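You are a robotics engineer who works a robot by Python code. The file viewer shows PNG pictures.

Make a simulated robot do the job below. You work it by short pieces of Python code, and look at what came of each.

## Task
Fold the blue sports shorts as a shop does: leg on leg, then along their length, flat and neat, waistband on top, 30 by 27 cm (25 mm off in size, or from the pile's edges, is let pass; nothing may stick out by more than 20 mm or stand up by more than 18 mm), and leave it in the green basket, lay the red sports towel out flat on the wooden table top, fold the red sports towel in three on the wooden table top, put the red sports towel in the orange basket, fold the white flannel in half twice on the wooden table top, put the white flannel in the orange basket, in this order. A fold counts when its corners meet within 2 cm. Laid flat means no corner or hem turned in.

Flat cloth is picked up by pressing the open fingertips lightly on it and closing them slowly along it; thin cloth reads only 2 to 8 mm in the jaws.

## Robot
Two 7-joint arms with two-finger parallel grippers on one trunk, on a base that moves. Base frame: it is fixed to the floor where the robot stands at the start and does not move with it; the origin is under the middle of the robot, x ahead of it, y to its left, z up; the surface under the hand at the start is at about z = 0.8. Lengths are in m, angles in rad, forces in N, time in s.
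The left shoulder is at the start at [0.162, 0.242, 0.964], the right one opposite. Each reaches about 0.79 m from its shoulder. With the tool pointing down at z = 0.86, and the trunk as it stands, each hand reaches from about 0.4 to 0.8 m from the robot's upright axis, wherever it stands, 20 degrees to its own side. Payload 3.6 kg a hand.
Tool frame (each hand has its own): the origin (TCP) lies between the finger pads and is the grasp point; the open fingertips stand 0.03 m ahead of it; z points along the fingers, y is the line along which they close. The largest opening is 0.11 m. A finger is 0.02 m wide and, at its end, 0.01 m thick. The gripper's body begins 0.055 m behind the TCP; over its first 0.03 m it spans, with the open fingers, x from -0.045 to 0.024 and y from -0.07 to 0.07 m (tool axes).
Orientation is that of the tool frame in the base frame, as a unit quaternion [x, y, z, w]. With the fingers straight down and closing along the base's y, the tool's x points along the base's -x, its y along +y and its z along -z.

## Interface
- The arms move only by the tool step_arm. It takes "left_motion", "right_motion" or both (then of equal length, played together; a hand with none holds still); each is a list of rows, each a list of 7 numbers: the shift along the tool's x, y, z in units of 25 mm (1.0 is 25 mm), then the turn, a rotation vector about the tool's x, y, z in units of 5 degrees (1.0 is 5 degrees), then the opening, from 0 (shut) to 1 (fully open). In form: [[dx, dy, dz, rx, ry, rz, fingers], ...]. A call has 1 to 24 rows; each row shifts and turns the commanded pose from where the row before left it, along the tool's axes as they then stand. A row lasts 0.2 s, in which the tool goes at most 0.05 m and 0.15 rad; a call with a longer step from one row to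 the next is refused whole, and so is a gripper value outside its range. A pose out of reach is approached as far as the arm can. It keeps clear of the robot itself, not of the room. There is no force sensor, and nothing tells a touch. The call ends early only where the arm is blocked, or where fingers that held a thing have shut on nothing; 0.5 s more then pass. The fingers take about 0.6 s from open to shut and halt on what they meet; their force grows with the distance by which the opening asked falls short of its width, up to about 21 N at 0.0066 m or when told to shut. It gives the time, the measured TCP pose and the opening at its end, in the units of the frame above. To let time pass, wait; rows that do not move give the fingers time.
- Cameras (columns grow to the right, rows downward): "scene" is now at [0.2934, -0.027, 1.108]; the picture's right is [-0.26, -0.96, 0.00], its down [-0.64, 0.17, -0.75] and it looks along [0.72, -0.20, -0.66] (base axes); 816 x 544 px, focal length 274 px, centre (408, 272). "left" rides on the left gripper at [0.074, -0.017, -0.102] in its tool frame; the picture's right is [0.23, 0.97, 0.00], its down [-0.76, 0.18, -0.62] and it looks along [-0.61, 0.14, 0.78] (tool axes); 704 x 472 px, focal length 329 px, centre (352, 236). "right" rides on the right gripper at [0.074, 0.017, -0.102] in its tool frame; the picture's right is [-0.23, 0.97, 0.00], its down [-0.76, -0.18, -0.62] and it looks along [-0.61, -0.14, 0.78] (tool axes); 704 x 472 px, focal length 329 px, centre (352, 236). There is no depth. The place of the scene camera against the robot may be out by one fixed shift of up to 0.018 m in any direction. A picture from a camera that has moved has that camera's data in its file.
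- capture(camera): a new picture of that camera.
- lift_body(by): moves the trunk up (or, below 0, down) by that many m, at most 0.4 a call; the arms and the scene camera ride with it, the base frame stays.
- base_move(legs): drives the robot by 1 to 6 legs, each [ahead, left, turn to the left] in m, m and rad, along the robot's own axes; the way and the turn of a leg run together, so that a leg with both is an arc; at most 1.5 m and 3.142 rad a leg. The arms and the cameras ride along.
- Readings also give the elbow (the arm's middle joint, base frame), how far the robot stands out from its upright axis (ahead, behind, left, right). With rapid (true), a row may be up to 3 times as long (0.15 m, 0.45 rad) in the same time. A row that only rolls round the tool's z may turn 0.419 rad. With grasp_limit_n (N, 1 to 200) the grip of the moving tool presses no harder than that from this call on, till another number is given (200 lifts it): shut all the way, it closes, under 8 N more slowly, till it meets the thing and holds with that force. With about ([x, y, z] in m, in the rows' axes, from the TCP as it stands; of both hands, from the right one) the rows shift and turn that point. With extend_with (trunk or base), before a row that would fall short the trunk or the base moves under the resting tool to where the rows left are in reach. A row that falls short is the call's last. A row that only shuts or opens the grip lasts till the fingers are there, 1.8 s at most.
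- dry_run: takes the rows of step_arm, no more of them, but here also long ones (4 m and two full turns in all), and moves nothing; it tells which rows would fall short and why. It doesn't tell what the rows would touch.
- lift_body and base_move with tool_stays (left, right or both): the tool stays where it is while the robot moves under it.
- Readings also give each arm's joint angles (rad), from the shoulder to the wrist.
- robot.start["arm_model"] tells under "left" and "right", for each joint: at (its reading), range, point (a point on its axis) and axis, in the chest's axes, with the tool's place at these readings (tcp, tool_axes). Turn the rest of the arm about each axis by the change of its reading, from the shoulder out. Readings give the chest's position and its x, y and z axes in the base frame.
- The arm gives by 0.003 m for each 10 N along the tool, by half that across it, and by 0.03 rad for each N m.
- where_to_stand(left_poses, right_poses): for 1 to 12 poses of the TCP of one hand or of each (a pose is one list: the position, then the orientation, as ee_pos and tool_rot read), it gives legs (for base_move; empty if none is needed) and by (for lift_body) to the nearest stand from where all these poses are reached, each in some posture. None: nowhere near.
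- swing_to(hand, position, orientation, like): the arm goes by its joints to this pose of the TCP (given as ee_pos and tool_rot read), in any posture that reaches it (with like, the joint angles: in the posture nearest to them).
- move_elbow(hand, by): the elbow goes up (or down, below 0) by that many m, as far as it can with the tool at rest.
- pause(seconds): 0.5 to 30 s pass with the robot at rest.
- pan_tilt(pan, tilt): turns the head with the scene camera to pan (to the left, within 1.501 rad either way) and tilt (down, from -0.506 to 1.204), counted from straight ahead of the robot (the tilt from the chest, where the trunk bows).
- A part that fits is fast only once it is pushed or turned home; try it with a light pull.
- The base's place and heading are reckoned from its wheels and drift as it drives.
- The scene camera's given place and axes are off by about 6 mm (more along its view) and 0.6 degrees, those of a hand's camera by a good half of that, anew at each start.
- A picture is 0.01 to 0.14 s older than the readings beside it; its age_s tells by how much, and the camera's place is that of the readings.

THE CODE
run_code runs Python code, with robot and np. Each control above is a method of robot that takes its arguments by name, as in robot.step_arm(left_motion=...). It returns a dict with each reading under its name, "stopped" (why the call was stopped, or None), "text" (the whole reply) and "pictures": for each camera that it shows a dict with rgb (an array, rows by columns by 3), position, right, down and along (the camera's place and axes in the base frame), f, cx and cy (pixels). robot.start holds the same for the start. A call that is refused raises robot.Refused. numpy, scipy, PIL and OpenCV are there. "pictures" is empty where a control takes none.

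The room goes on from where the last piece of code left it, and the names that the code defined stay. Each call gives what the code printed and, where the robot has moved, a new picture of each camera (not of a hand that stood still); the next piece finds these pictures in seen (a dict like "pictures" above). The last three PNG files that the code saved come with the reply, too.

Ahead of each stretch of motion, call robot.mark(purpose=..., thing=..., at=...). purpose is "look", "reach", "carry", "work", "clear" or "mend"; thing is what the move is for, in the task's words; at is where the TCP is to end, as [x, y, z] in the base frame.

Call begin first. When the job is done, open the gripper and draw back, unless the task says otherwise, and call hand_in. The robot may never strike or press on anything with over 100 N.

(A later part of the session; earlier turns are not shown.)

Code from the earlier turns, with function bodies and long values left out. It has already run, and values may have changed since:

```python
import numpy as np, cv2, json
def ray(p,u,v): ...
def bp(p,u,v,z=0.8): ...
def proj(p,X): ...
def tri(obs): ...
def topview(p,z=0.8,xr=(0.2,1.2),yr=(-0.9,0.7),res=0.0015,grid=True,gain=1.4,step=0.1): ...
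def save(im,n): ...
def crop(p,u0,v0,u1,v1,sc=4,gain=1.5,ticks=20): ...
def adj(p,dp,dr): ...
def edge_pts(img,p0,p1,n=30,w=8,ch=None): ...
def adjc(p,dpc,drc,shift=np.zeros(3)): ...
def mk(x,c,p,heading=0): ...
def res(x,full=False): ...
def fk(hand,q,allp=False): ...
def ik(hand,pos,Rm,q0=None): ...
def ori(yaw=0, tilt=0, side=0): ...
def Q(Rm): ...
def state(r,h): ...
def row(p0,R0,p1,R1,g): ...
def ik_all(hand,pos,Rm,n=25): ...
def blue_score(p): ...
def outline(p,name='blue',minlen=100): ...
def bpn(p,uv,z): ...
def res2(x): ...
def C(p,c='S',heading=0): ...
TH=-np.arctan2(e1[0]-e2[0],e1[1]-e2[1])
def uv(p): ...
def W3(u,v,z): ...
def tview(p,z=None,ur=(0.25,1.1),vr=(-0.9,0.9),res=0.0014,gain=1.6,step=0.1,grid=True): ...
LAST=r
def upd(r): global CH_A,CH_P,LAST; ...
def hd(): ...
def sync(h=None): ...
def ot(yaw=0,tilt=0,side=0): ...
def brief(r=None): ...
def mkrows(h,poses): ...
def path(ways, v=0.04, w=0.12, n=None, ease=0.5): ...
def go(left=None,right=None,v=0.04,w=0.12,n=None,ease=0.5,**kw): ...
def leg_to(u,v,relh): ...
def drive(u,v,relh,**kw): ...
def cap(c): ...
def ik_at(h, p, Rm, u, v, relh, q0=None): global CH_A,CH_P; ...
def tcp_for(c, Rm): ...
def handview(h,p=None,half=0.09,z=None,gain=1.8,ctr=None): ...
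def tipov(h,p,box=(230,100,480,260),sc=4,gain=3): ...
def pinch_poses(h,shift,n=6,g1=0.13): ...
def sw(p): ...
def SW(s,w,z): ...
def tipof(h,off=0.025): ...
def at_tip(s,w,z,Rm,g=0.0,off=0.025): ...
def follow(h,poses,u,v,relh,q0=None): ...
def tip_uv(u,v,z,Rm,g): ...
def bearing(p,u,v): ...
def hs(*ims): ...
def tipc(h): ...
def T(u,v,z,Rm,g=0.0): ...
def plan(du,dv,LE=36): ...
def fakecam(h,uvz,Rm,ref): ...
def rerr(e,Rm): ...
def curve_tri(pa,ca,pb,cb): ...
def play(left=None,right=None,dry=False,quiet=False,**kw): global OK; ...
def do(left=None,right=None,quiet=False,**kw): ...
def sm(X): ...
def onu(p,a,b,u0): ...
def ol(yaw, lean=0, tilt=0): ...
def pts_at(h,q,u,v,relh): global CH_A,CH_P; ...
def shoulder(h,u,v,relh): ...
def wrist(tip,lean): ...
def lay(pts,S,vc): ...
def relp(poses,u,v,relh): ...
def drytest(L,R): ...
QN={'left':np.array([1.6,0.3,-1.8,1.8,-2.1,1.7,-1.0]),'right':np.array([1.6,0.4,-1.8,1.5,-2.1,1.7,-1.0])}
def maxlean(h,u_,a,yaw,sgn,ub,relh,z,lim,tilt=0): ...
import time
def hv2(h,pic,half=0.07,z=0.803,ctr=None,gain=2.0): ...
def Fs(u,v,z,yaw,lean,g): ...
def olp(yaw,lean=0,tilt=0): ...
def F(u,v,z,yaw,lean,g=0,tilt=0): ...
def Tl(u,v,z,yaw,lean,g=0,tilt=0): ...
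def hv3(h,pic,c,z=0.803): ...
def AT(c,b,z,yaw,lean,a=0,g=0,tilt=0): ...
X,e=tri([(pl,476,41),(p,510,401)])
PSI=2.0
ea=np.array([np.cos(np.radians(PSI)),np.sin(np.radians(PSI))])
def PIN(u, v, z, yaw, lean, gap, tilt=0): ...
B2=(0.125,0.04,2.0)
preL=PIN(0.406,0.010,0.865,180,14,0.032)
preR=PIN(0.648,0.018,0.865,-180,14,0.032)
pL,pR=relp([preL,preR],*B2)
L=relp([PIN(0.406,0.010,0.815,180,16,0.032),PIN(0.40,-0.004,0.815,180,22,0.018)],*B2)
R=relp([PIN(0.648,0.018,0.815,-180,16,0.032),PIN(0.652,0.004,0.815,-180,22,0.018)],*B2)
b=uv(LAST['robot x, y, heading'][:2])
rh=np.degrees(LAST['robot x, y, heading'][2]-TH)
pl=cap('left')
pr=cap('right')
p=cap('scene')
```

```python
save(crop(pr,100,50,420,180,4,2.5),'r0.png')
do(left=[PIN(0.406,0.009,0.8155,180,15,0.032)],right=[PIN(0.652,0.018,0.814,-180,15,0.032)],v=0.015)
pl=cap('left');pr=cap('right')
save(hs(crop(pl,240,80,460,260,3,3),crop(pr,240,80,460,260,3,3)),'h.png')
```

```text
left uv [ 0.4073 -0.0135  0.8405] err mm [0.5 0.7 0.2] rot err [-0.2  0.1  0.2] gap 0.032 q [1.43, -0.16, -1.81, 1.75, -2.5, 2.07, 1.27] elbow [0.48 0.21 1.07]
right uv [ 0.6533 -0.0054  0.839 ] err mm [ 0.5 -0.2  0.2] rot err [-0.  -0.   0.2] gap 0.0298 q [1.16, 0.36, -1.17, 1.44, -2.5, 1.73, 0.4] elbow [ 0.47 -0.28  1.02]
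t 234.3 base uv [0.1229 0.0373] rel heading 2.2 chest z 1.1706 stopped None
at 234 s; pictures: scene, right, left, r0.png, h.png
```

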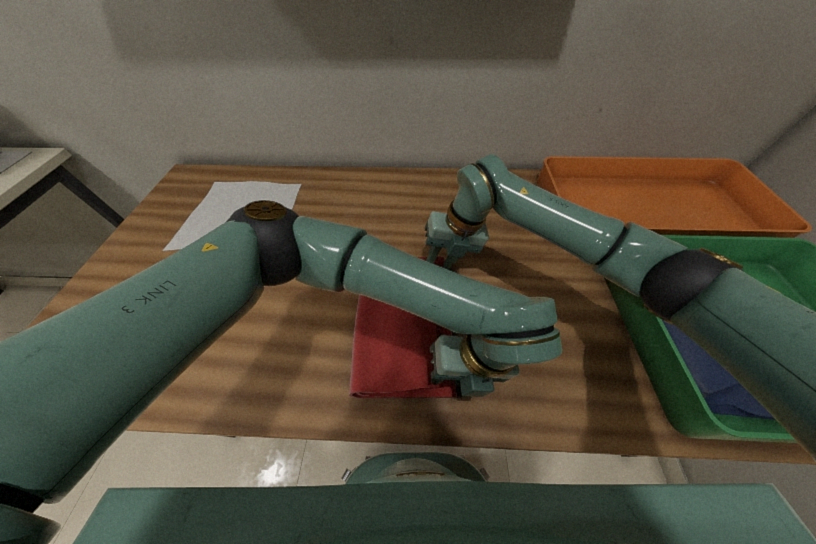

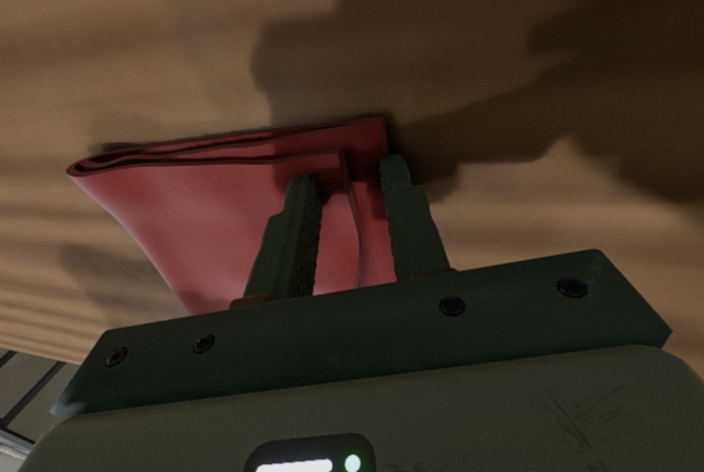

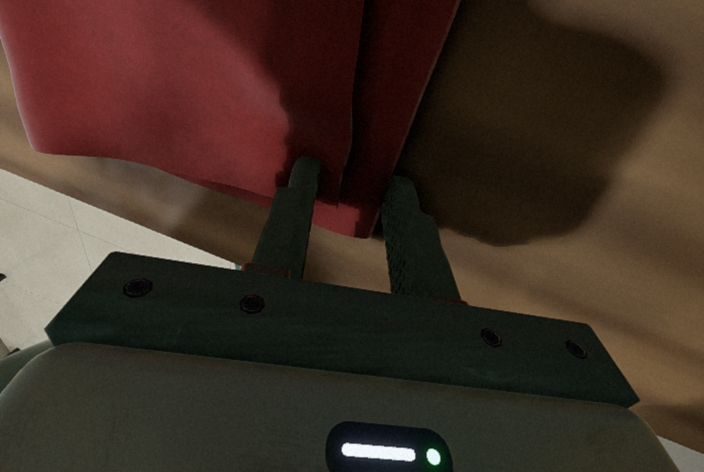

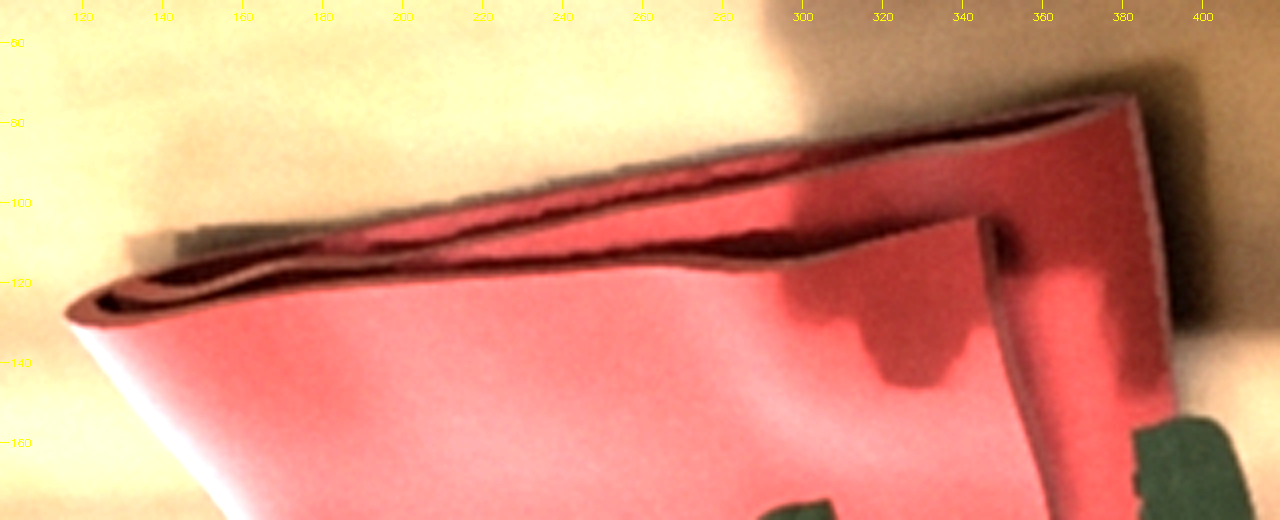

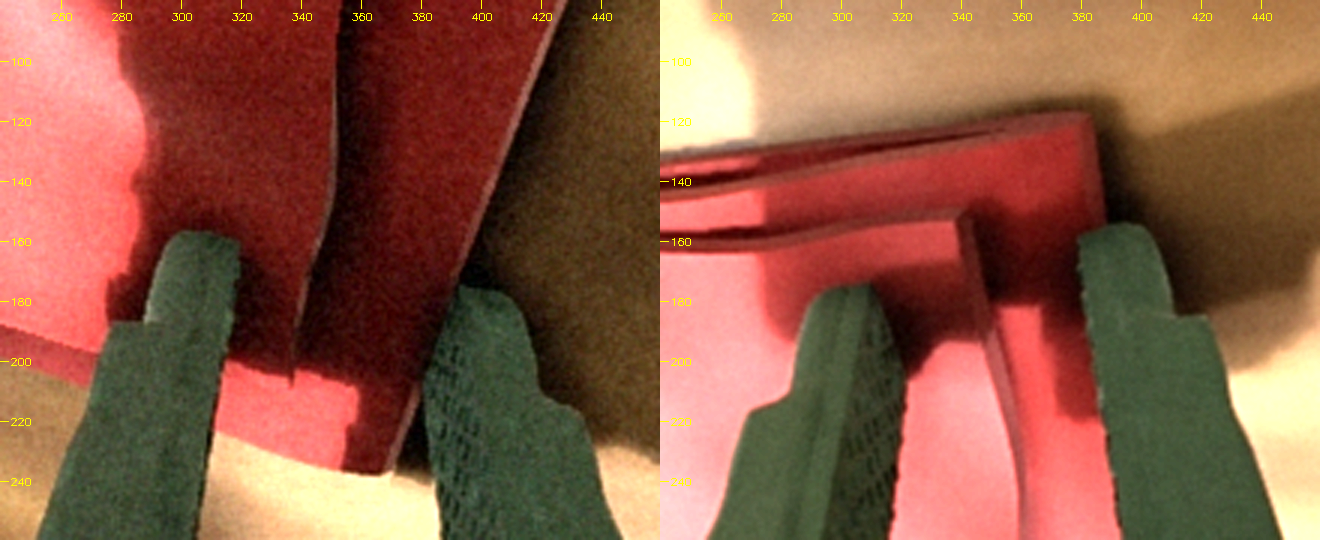

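```python
n=4;L=[];R=[]
for i in range(1,n+1):
    f=i/n
    L.append(PIN(0.406-0.006*f,0.009-0.0135*f,0.8147,180,15+5*f,0.032-0.0135*f))
    R.append(PIN(0.652+0.006*f,0.0175-0.0135*f,0.8132,-180,15+5*f,0.030-0.0135*f))
play(left=[PIN(0.406,0.009,0.8147,180,15,0.032)]+L,right=[PIN(0.652,0.0185,0.8132,-180,15,0.032)]+R)
pl=cap('left');pr=cap('right')
save(hs(crop(pl,240,80,460,260,3,3),crop(pr,240,80,460,260,3,3)),'h.png')
```

```text
left uv [ 0.4016 -0.0233  0.8396] err mm [ 0.9  0.2 -0.1] rot err [-0.2 -0.2  0.1] gap 0.0184 q [1.45, -0.26, -1.85, 1.65, -2.46, 2.12, 1.24] elbow [0.48 0.19 1.08]
right uv [ 0.6588 -0.0139  0.8391] err mm [0.2 0.1 0.5] rot err [-0.2 -0.1  0.3] gap 0.0152 q [1.12, 0.4, -1.11, 1.44, -2.44, 1.68, 0.35] elbow [ 0.46 -0.29  1.01]
t 235.9 base uv [0.1229 0.0373] rel heading 2.2 chest z 1.1705 stopped None
at 236 s; pictures: scene, right, left, h.png
```

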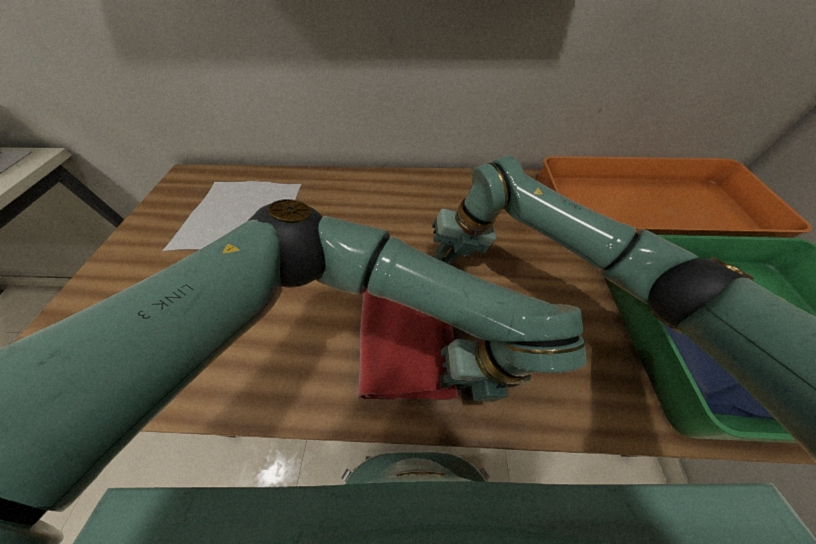

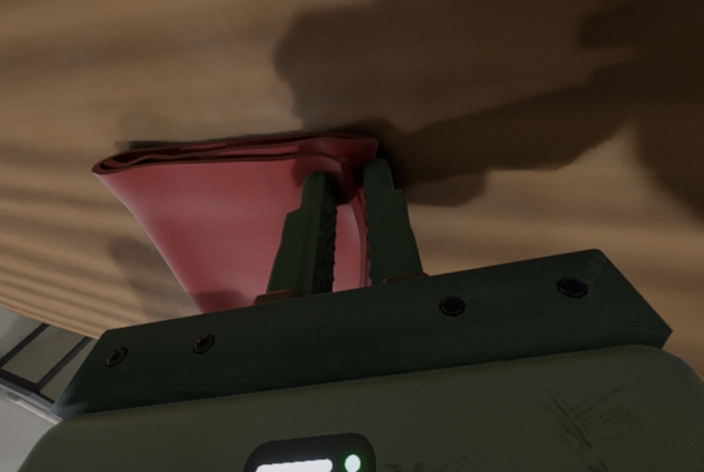

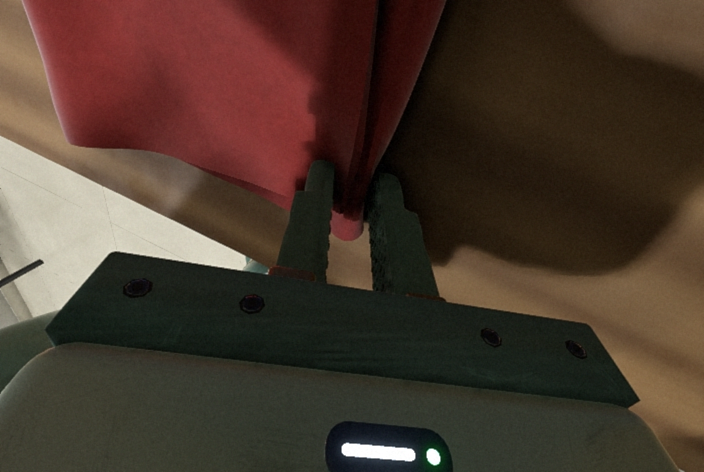

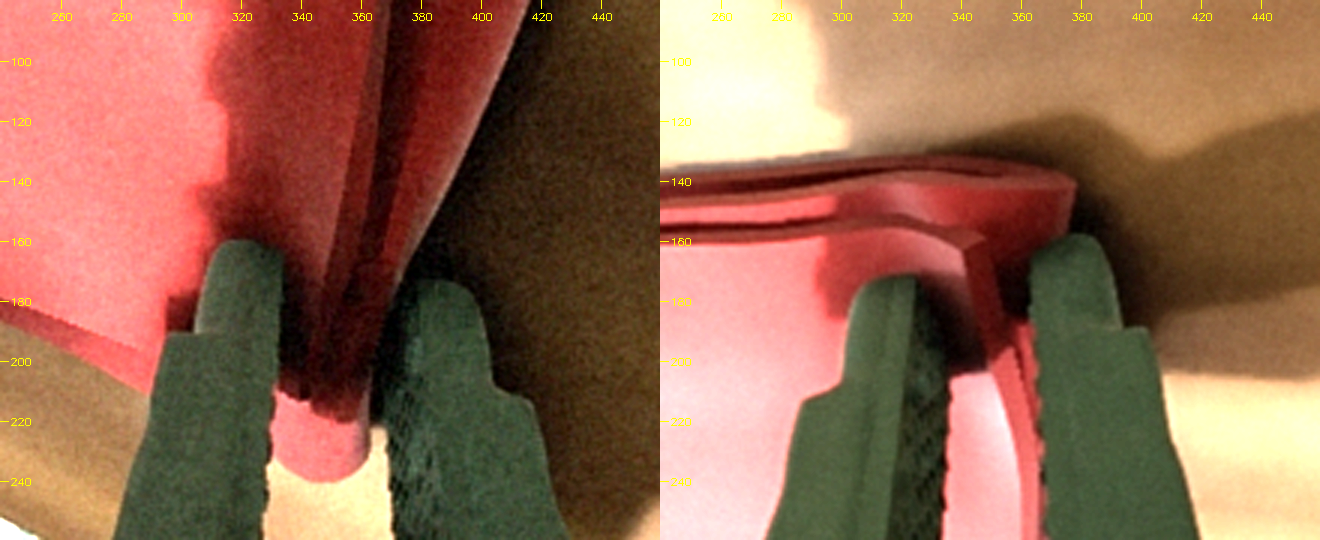

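```python
L=[PIN(0.400,-0.0045,0.822,180,19,0.020),PIN(0.401,-0.002,0.832,180,16,0.026),PIN(0.402,0.0,0.836,180,14,0.028)]
R=[PIN(0.658,0.004,0.821,-180,19,0.019),PIN(0.657,0.006,0.831,-180,16,0.026),PIN(0.656,0.008,0.835,-180,14,0.028)]
play(left=L,right=R)
time.sleep(1.0)
pl=cap('left');pr=cap('right')
save(hs(crop(pl,240,80,460,260,3,3),crop(pr,240,80,460,260,3,3)),'h.png')
save(hs(hv3('left',pl,np.array([0.41,0.0]),0.813),hv3('right',pr,np.array([0.645,0.0]),0.813)),'h2.png')
```

```text
left uv [ 0.4032 -0.0205  0.8614] err mm [ 0.5  0.4 -0.3] rot err [-0.2 -0.1  0. ] gap 0.0276 q [1.47, -0.18, -1.78, 1.78, -2.48, 2.09, 1.28] elbow [0.49 0.21 1.08]
right uv [ 0.6566 -0.012   0.8604] err mm [-0.1  0.8 -0.3] rot err [-0.1 -0.3 -0.1] gap 0.0264 q [1.21, 0.39, -1.18, 1.46, -2.48, 1.78, 0.4] elbow [ 0.48 -0.28  1.03]
t 237.6 base uv [0.1229 0.0373] rel heading 2.2 chest z 1.1705 stopped None
at 238 s; pictures: scene, right, left, h.png, h2.png
```

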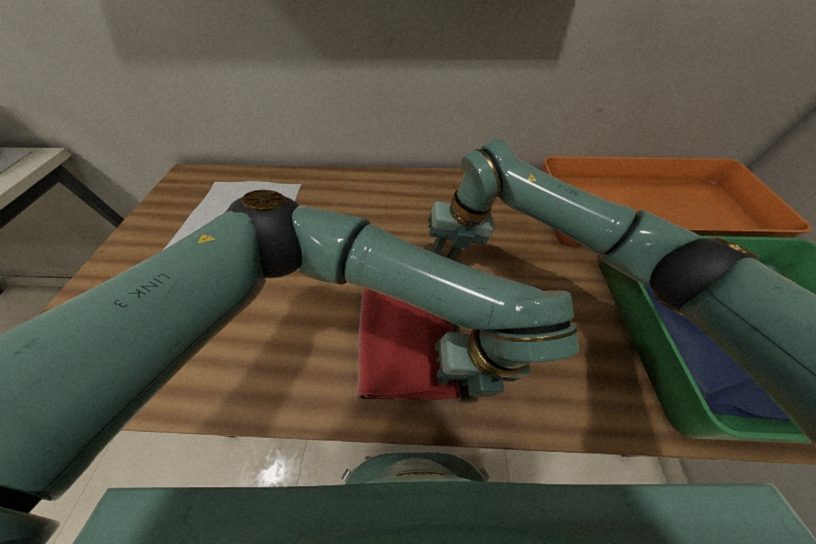

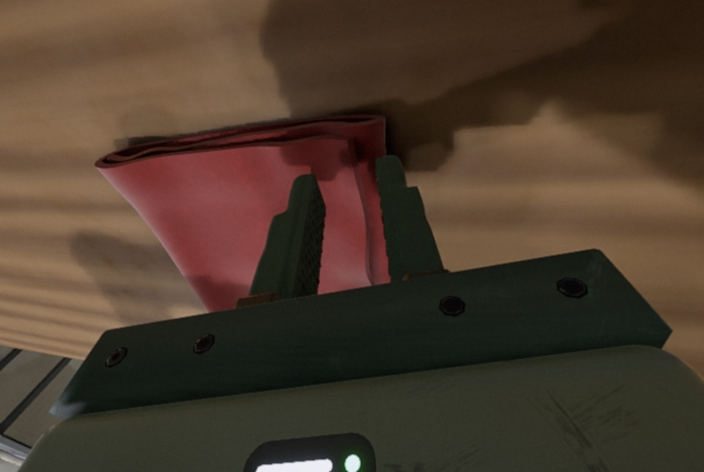

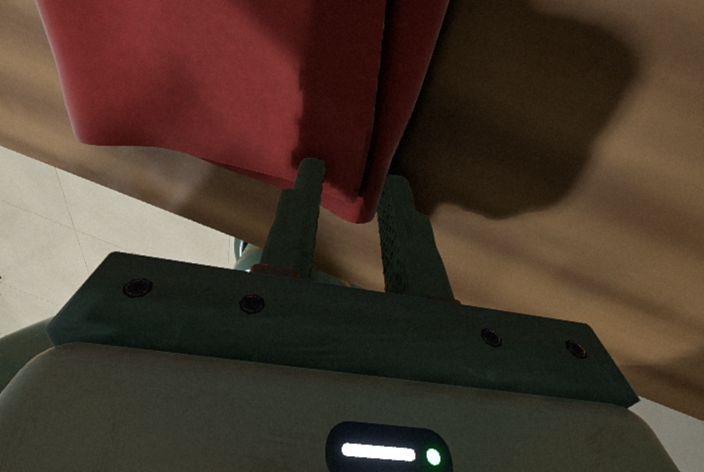

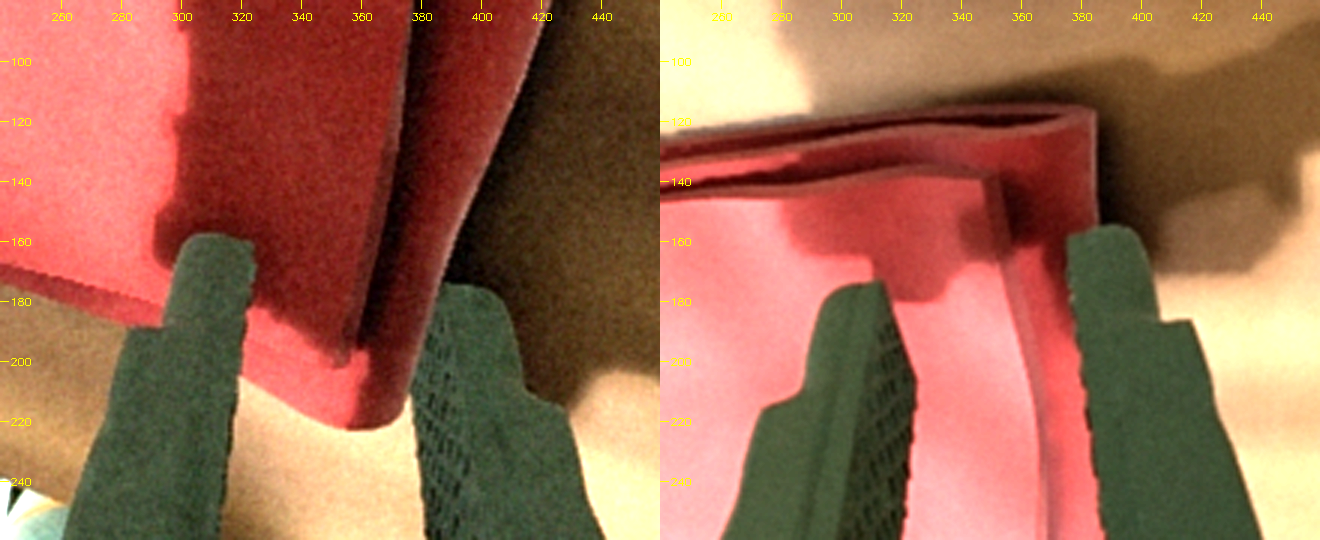

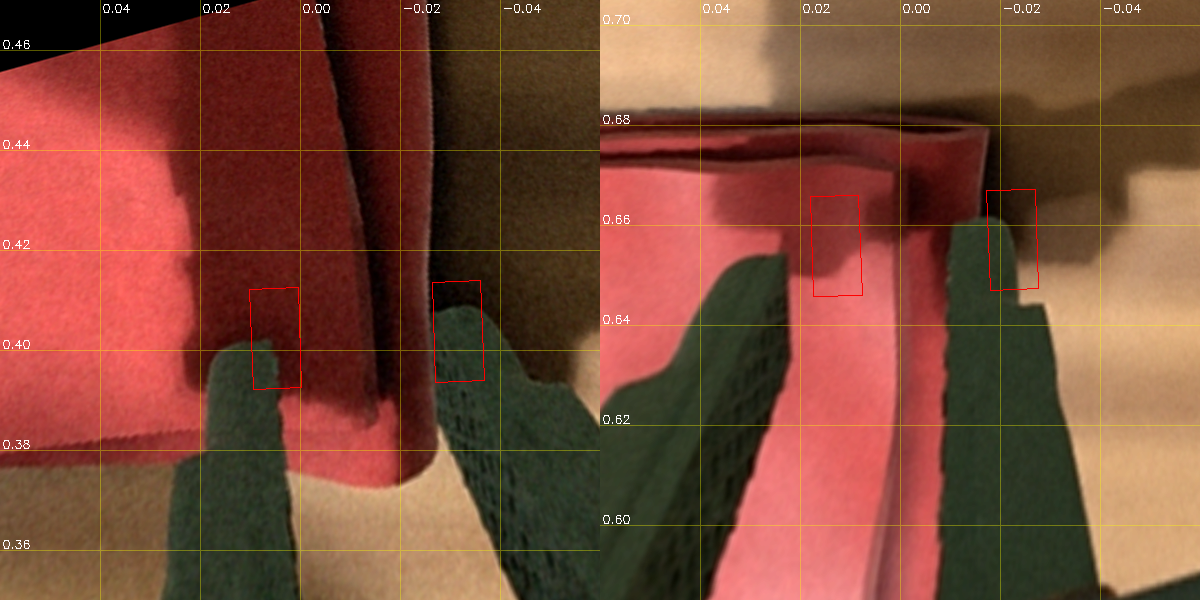

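```python
def PIN2(u,vi,zi,vo,zo,yaw):
    gap=np.hypot(vi-vo,zi-zo);return PIN(u,vi,zi,yaw,np.degrees(np.arctan2(zi-zo,vi-vo)),gap)
L0=PIN2(0.402,0.003,0.8142,-0.0222,0.8078,180);R0=PIN2(0.657,0.017,0.8127,-0.0115,0.8060,-180)
do(left=[L0],right=[R0],v=0.01)
pl=cap('left');pr=cap('right')
save(hs(crop(pl,240,80,460,260,3,3),crop(pr,240,80,460,260,3,3)),'h.png')
```

```text
left uv [ 0.4035 -0.0164  0.8409] err mm [0.8 0.6 0.8] rot err [-0.3  0.   0.2] gap 0.025 q [1.43, -0.16, -1.81, 1.76, -2.5, 2.06, 1.29] elbow [0.48 0.21 1.07]
right uv [ 0.6574 -0.0039  0.8391] err mm [-0.4  0.2  0.5] rot err [-0.2  0.1 -0.1] gap 0.0292 q [1.19, 0.35, -1.2, 1.4, -2.5, 1.75, 0.4] elbow [ 0.48 -0.27  1.02]
t 238.8 base uv [0.1229 0.0373] rel heading 2.2 chest z 1.1706 stopped None
at 239 s; pictures: scene, right, left, h.png
```

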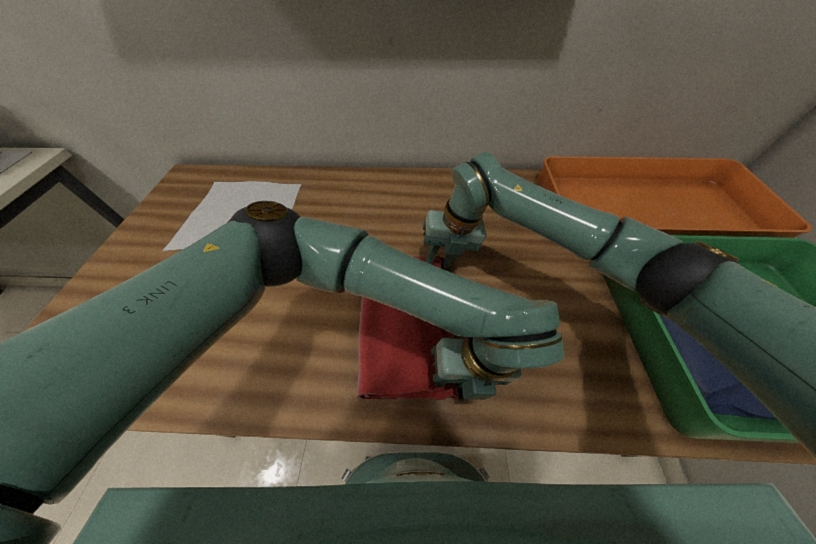

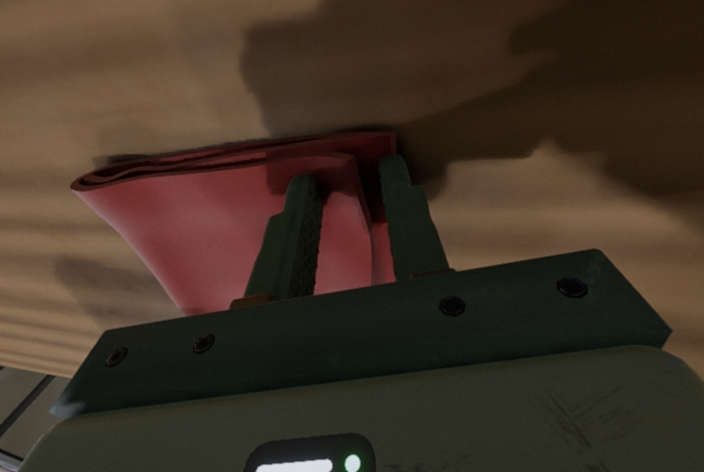

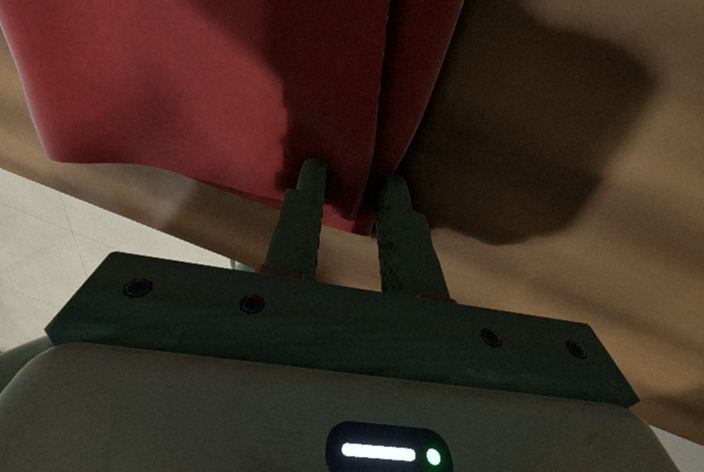

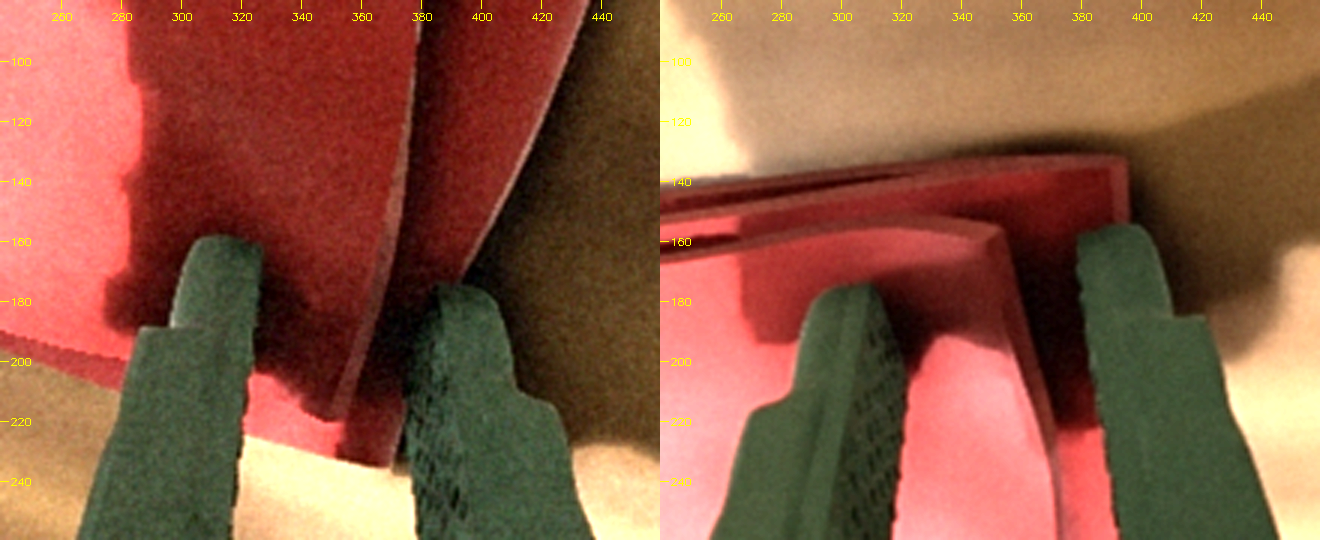

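```python
L=[PIN2(0.402,0.003,0.8142,-0.0222,0.8068,180)];R=[PIN2(0.657,0.017,0.8127,-0.0115,0.8046,-180)]
for i in range(1,4):
    f=i/3
    L.append(PIN2(0.402,0.003-0.0085*f,0.8142,-0.0222,0.8068,180));R.append(PIN2(0.657,0.017-0.012*f,0.8127,-0.0115,0.8046,-180))
play(left=L,right=R,dry=True)
if OK: play(left=L,right=R)
pl=cap('left');pr=cap('right')
save(hs(crop(pl,240,80,460,260,3,3),crop(pr,240,80,460,260,3,3)),'h.png')
```

```text
left uv [ 0.4035 -0.0251  0.839 ] err mm [0.8 0.8 1.1] rot err [ 0.1 -0.4  0.3] gap 0.0172 q [1.48, -0.31, -1.89, 1.57, -2.42, 2.16, 1.2] elbow [0.47 0.17 1.09]
right uv [ 0.6574 -0.0162  0.8364] err mm [-0.4  0.2  0.8] rot err [-0.2  0.1 -0. ] gap 0.0162 q [1.06, 0.43, -1.04, 1.45, -2.36, 1.6, 0.32] elbow [ 0.45 -0.3   1.  ]
t 240.1 base uv [0.1229 0.0374] rel heading 2.2 chest z 1.1706 stopped None
at 240 s; pictures: scene, right, left, h.png
```

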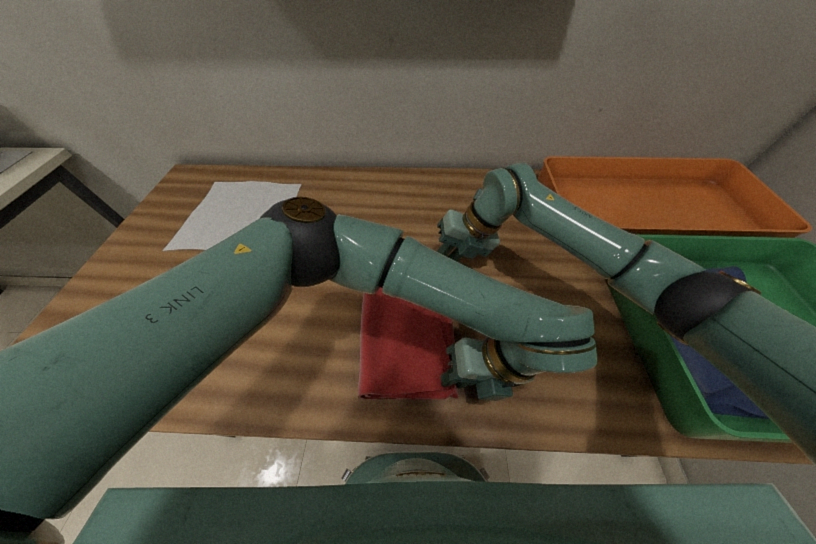

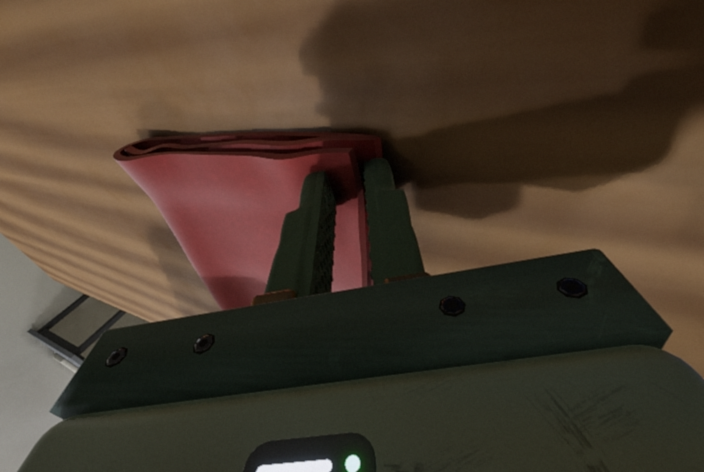

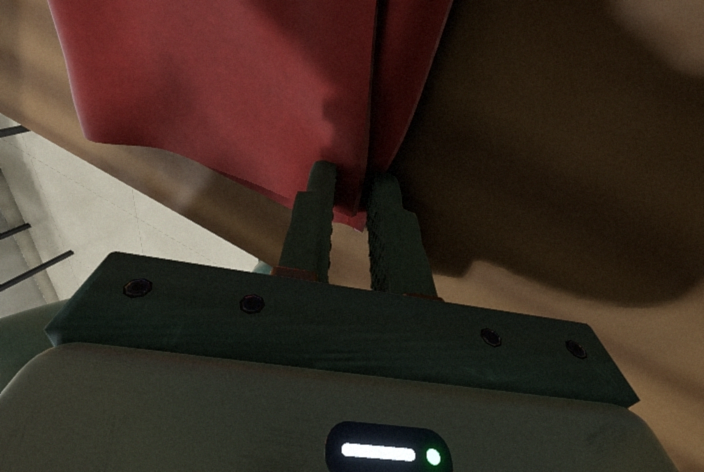

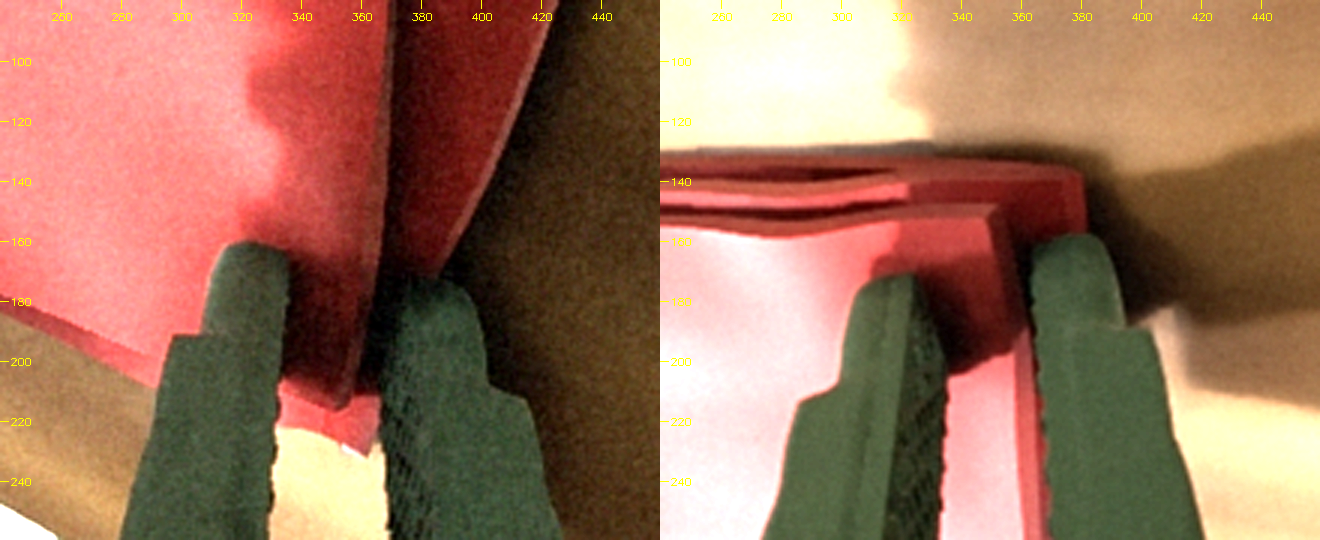

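```python
robot.mark(purpose='clear',thing='red sports towel',at=PIN(0.650,0.018,0.85,-180,6,0.042)[0].tolist())
L=[PIN(0.402,-0.0055,0.823,180,22,0.019),PIN(0.404,0.002,0.838,180,14,0.03),PIN(0.406,0.010,0.848,180,8,0.042)]
R=[PIN(0.657,0.005,0.822,-180,24,0.019),PIN(0.655,0.011,0.838,-180,16,0.03),PIN(0.652,0.018,0.848,-180,8,0.042)]
play(left=L,right=R)
upd(robot.pause(seconds=1.0))
pl=cap('left');pr=cap('right')
save(hs(crop(pl,240,80,460,260,3,3),crop(pr,240,80,460,260,3,3)),'h.png')
save(hs(hv3('left',pl,np.array([0.41,0.0]),0.813),hv3('right',pr,np.array([0.645,0.0]),0.813)),'h2.png')
save(crop(pr,40,60,420,200,3,2.5),'r0.png')
```

```text
left uv [ 0.4072 -0.0145  0.8747] err mm [ 0.3  0.4 -0.1] rot err [-0.5 -0.1  0.1] gap 0.042 q [1.47, -0.09, -1.72, 1.89, -2.49, 2.03, 1.32] elbow [0.49 0.24 1.08]
right uv [ 0.6524 -0.0069  0.8744] err mm [-0.5  0.1 -0.4] rot err [-0.1 -0.  -0.1] gap 0.0418 q [1.3, 0.35, -1.27, 1.46, -2.52, 1.87, 0.44] elbow [ 0.49 -0.27  1.05]
t 241.2 base uv [0.1229 0.0373] rel heading 2.09 chest z 1.1705 stopped None
at 242 s; pictures: scene, right, left, h.png, h2.png, r0.png
```

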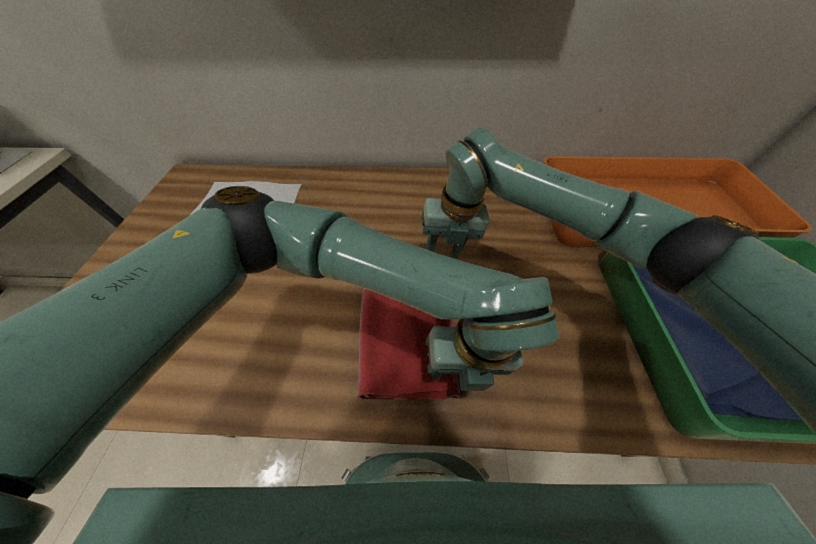

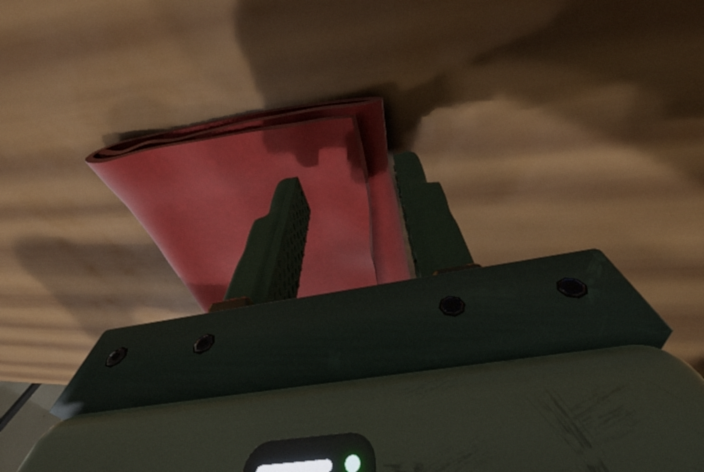

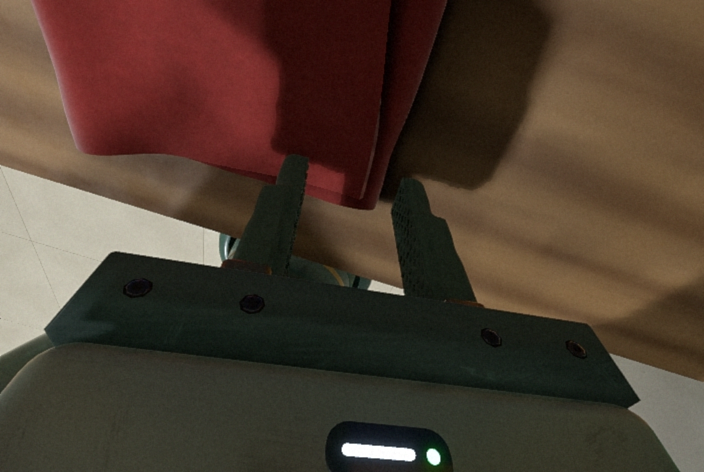

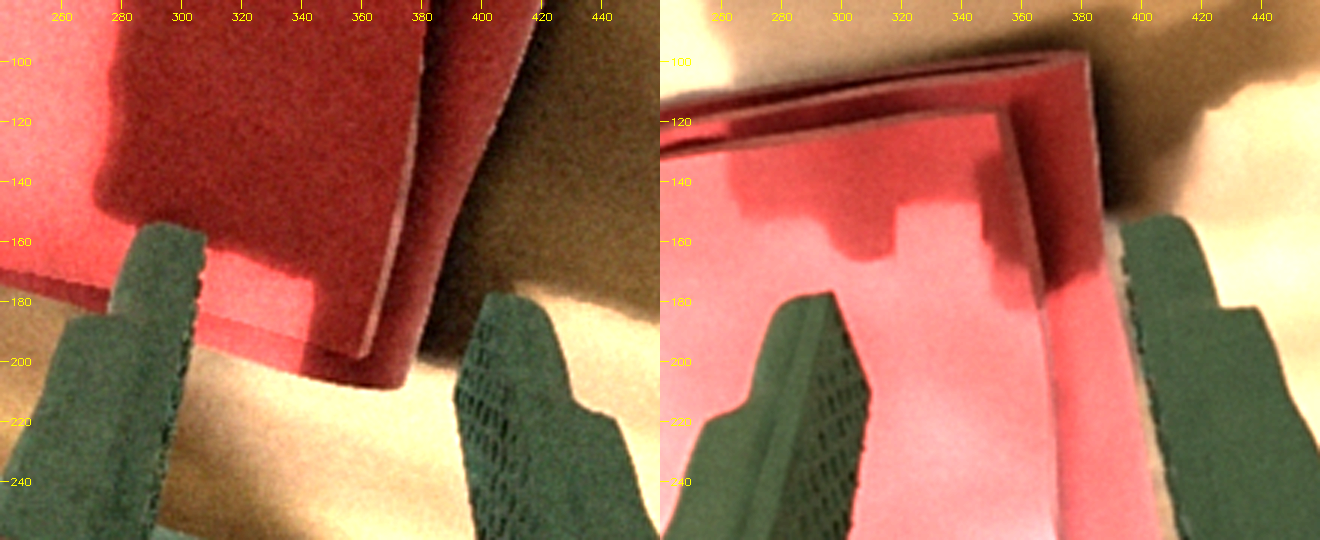

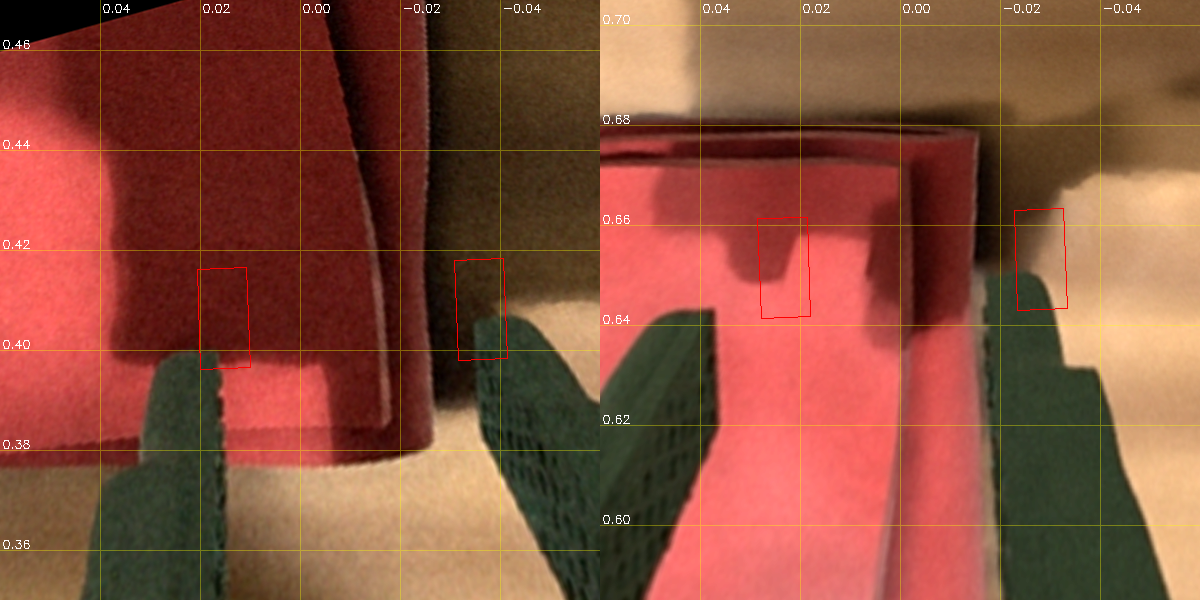

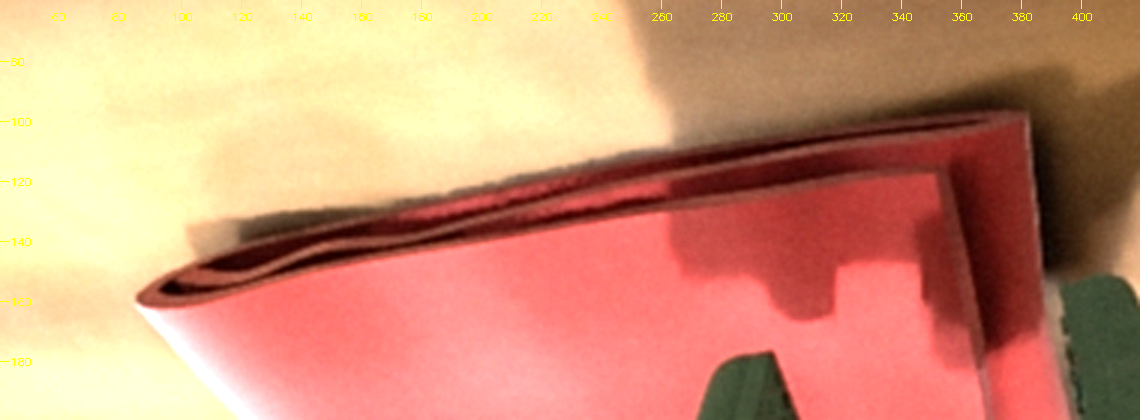

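```python
p=cap('scene')
save(crop(p,530,140,816,260,4,1.5),'s0.png')
save(hs(tview(p,0.872,(0.68,1.04),(-0.82,-0.24),res=0.001,step=0.05,gain=1.6),tview(p,0.804,(0.68,1.04),(-0.82,-0.24),res=0.001,step=0.05,gain=1.6)),'s1.png')
for n_,(pic,a,b,z) in dict(c2F=(pr,86,159,0.809),c1F=(pr,383,98,0.806),c2N=(pl,80,152,0.812),c1N=(pl,375,208,0.808)).items(): print(n_,uv(bp(pic,a,b,z)).round(3))
```

```text
c2F [0.669 0.17  0.809]
c1F [ 0.676 -0.015  0.806]
c2N [0.358 0.151 0.812]
c1N [ 0.379 -0.027  0.808]
at 242 s; pictures: s0.png, s1.png
```

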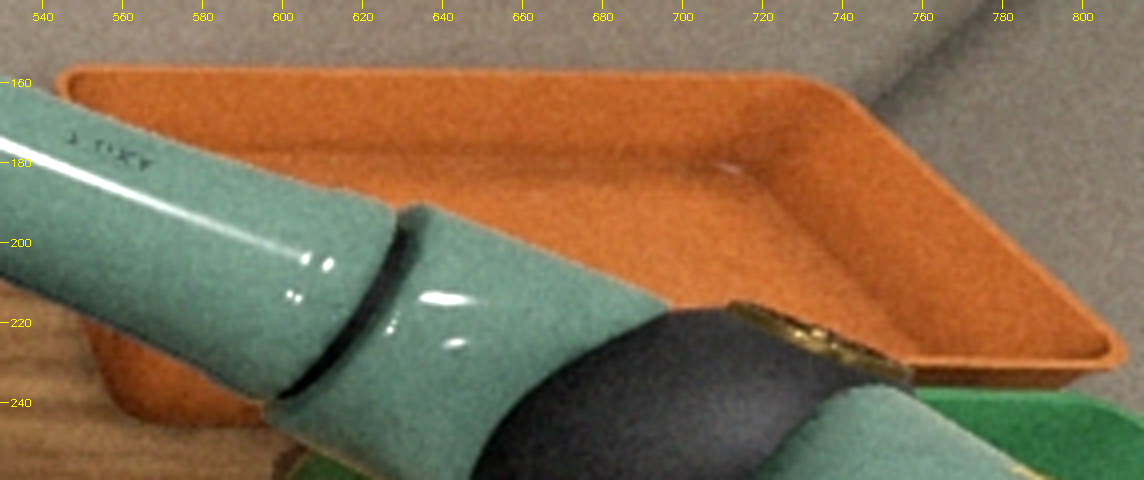

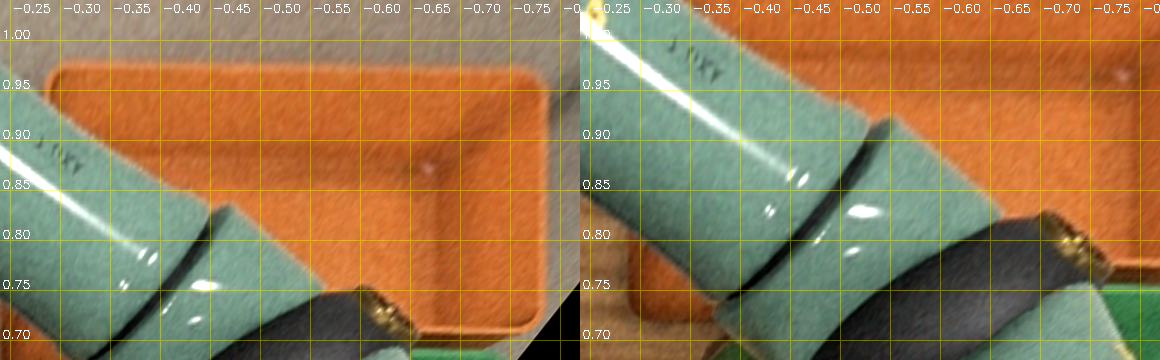

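```python
uN,uF=0.415,0.645
viN,viF=0.009,0.0205
L0=PIN(uN,viN,0.8122,180,12,0.040);R0=PIN(uF,viF,0.8105,-180,12,0.040)
robot.mark(purpose='reach',thing='red sports towel',at=R0[0].tolist())
do(left=[L0],right=[R0],v=0.015)
L=[PIN(uN,viN,0.8122,180,12+1.0*i,0.040-0.005*i) for i in range(1,5)];R=[PIN(uF,viF,0.8105,-180,12+1.0*i,0.040-0.005*i) for i in range(1,5)]
if OK: play(left=L,right=R)
pl=cap('left');pr=cap('right')
save(hs(crop(pl,240,80,460,260,3,3),crop(pr,240,80,460,260,3,3)),'h.png')
```

```text
left uv [ 0.4164 -0.0164  0.8387] err mm [0.5 0.4 1.3] rot err [-0.2 -0.   0.2] gap 0.0388 q [1.42, -0.13, -1.79, 1.75, -2.52, 2.03, 1.26] elbow [0.48 0.22 1.07]
right uv [ 0.6455 -0.0046  0.8367] err mm [-0.4  0.7  1. ] rot err [-0.2 -0.2  0.1] gap 0.0388 q [1.19, 0.36, -1.23, 1.46, -2.52, 1.75, 0.45] elbow [ 0.48 -0.28  1.02]
t 243.3 base uv [0.1229 0.0373] rel heading 2.2 chest z 1.1706 stopped None
left uv [ 0.4165 -0.0098  0.8389] err mm [ 0.9 -0.9  0.6] rot err [-0.3 -0.1  0.1] gap 0.0184 q [1.44, -0.15, -1.82, 1.73, -2.49, 2.07, 1.24] elbow [0.48 0.22 1.07]
right uv [0.6453 0.0031 0.8372] err mm [-0.3  0.5  0.6] rot err [-0.   0.2 -0.1] gap 0.0186 q [1.16, 0.36, -1.19, 1.46, -2.48, 1.7, 0.44] elbow [ 0.47 -0.28  1.01]
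t 244.5 base uv [0.1229 0.0373] rel heading 2.09 chest z 1.1705 stopped None
at 244 s; pictures: scene, right, left, h.png
```

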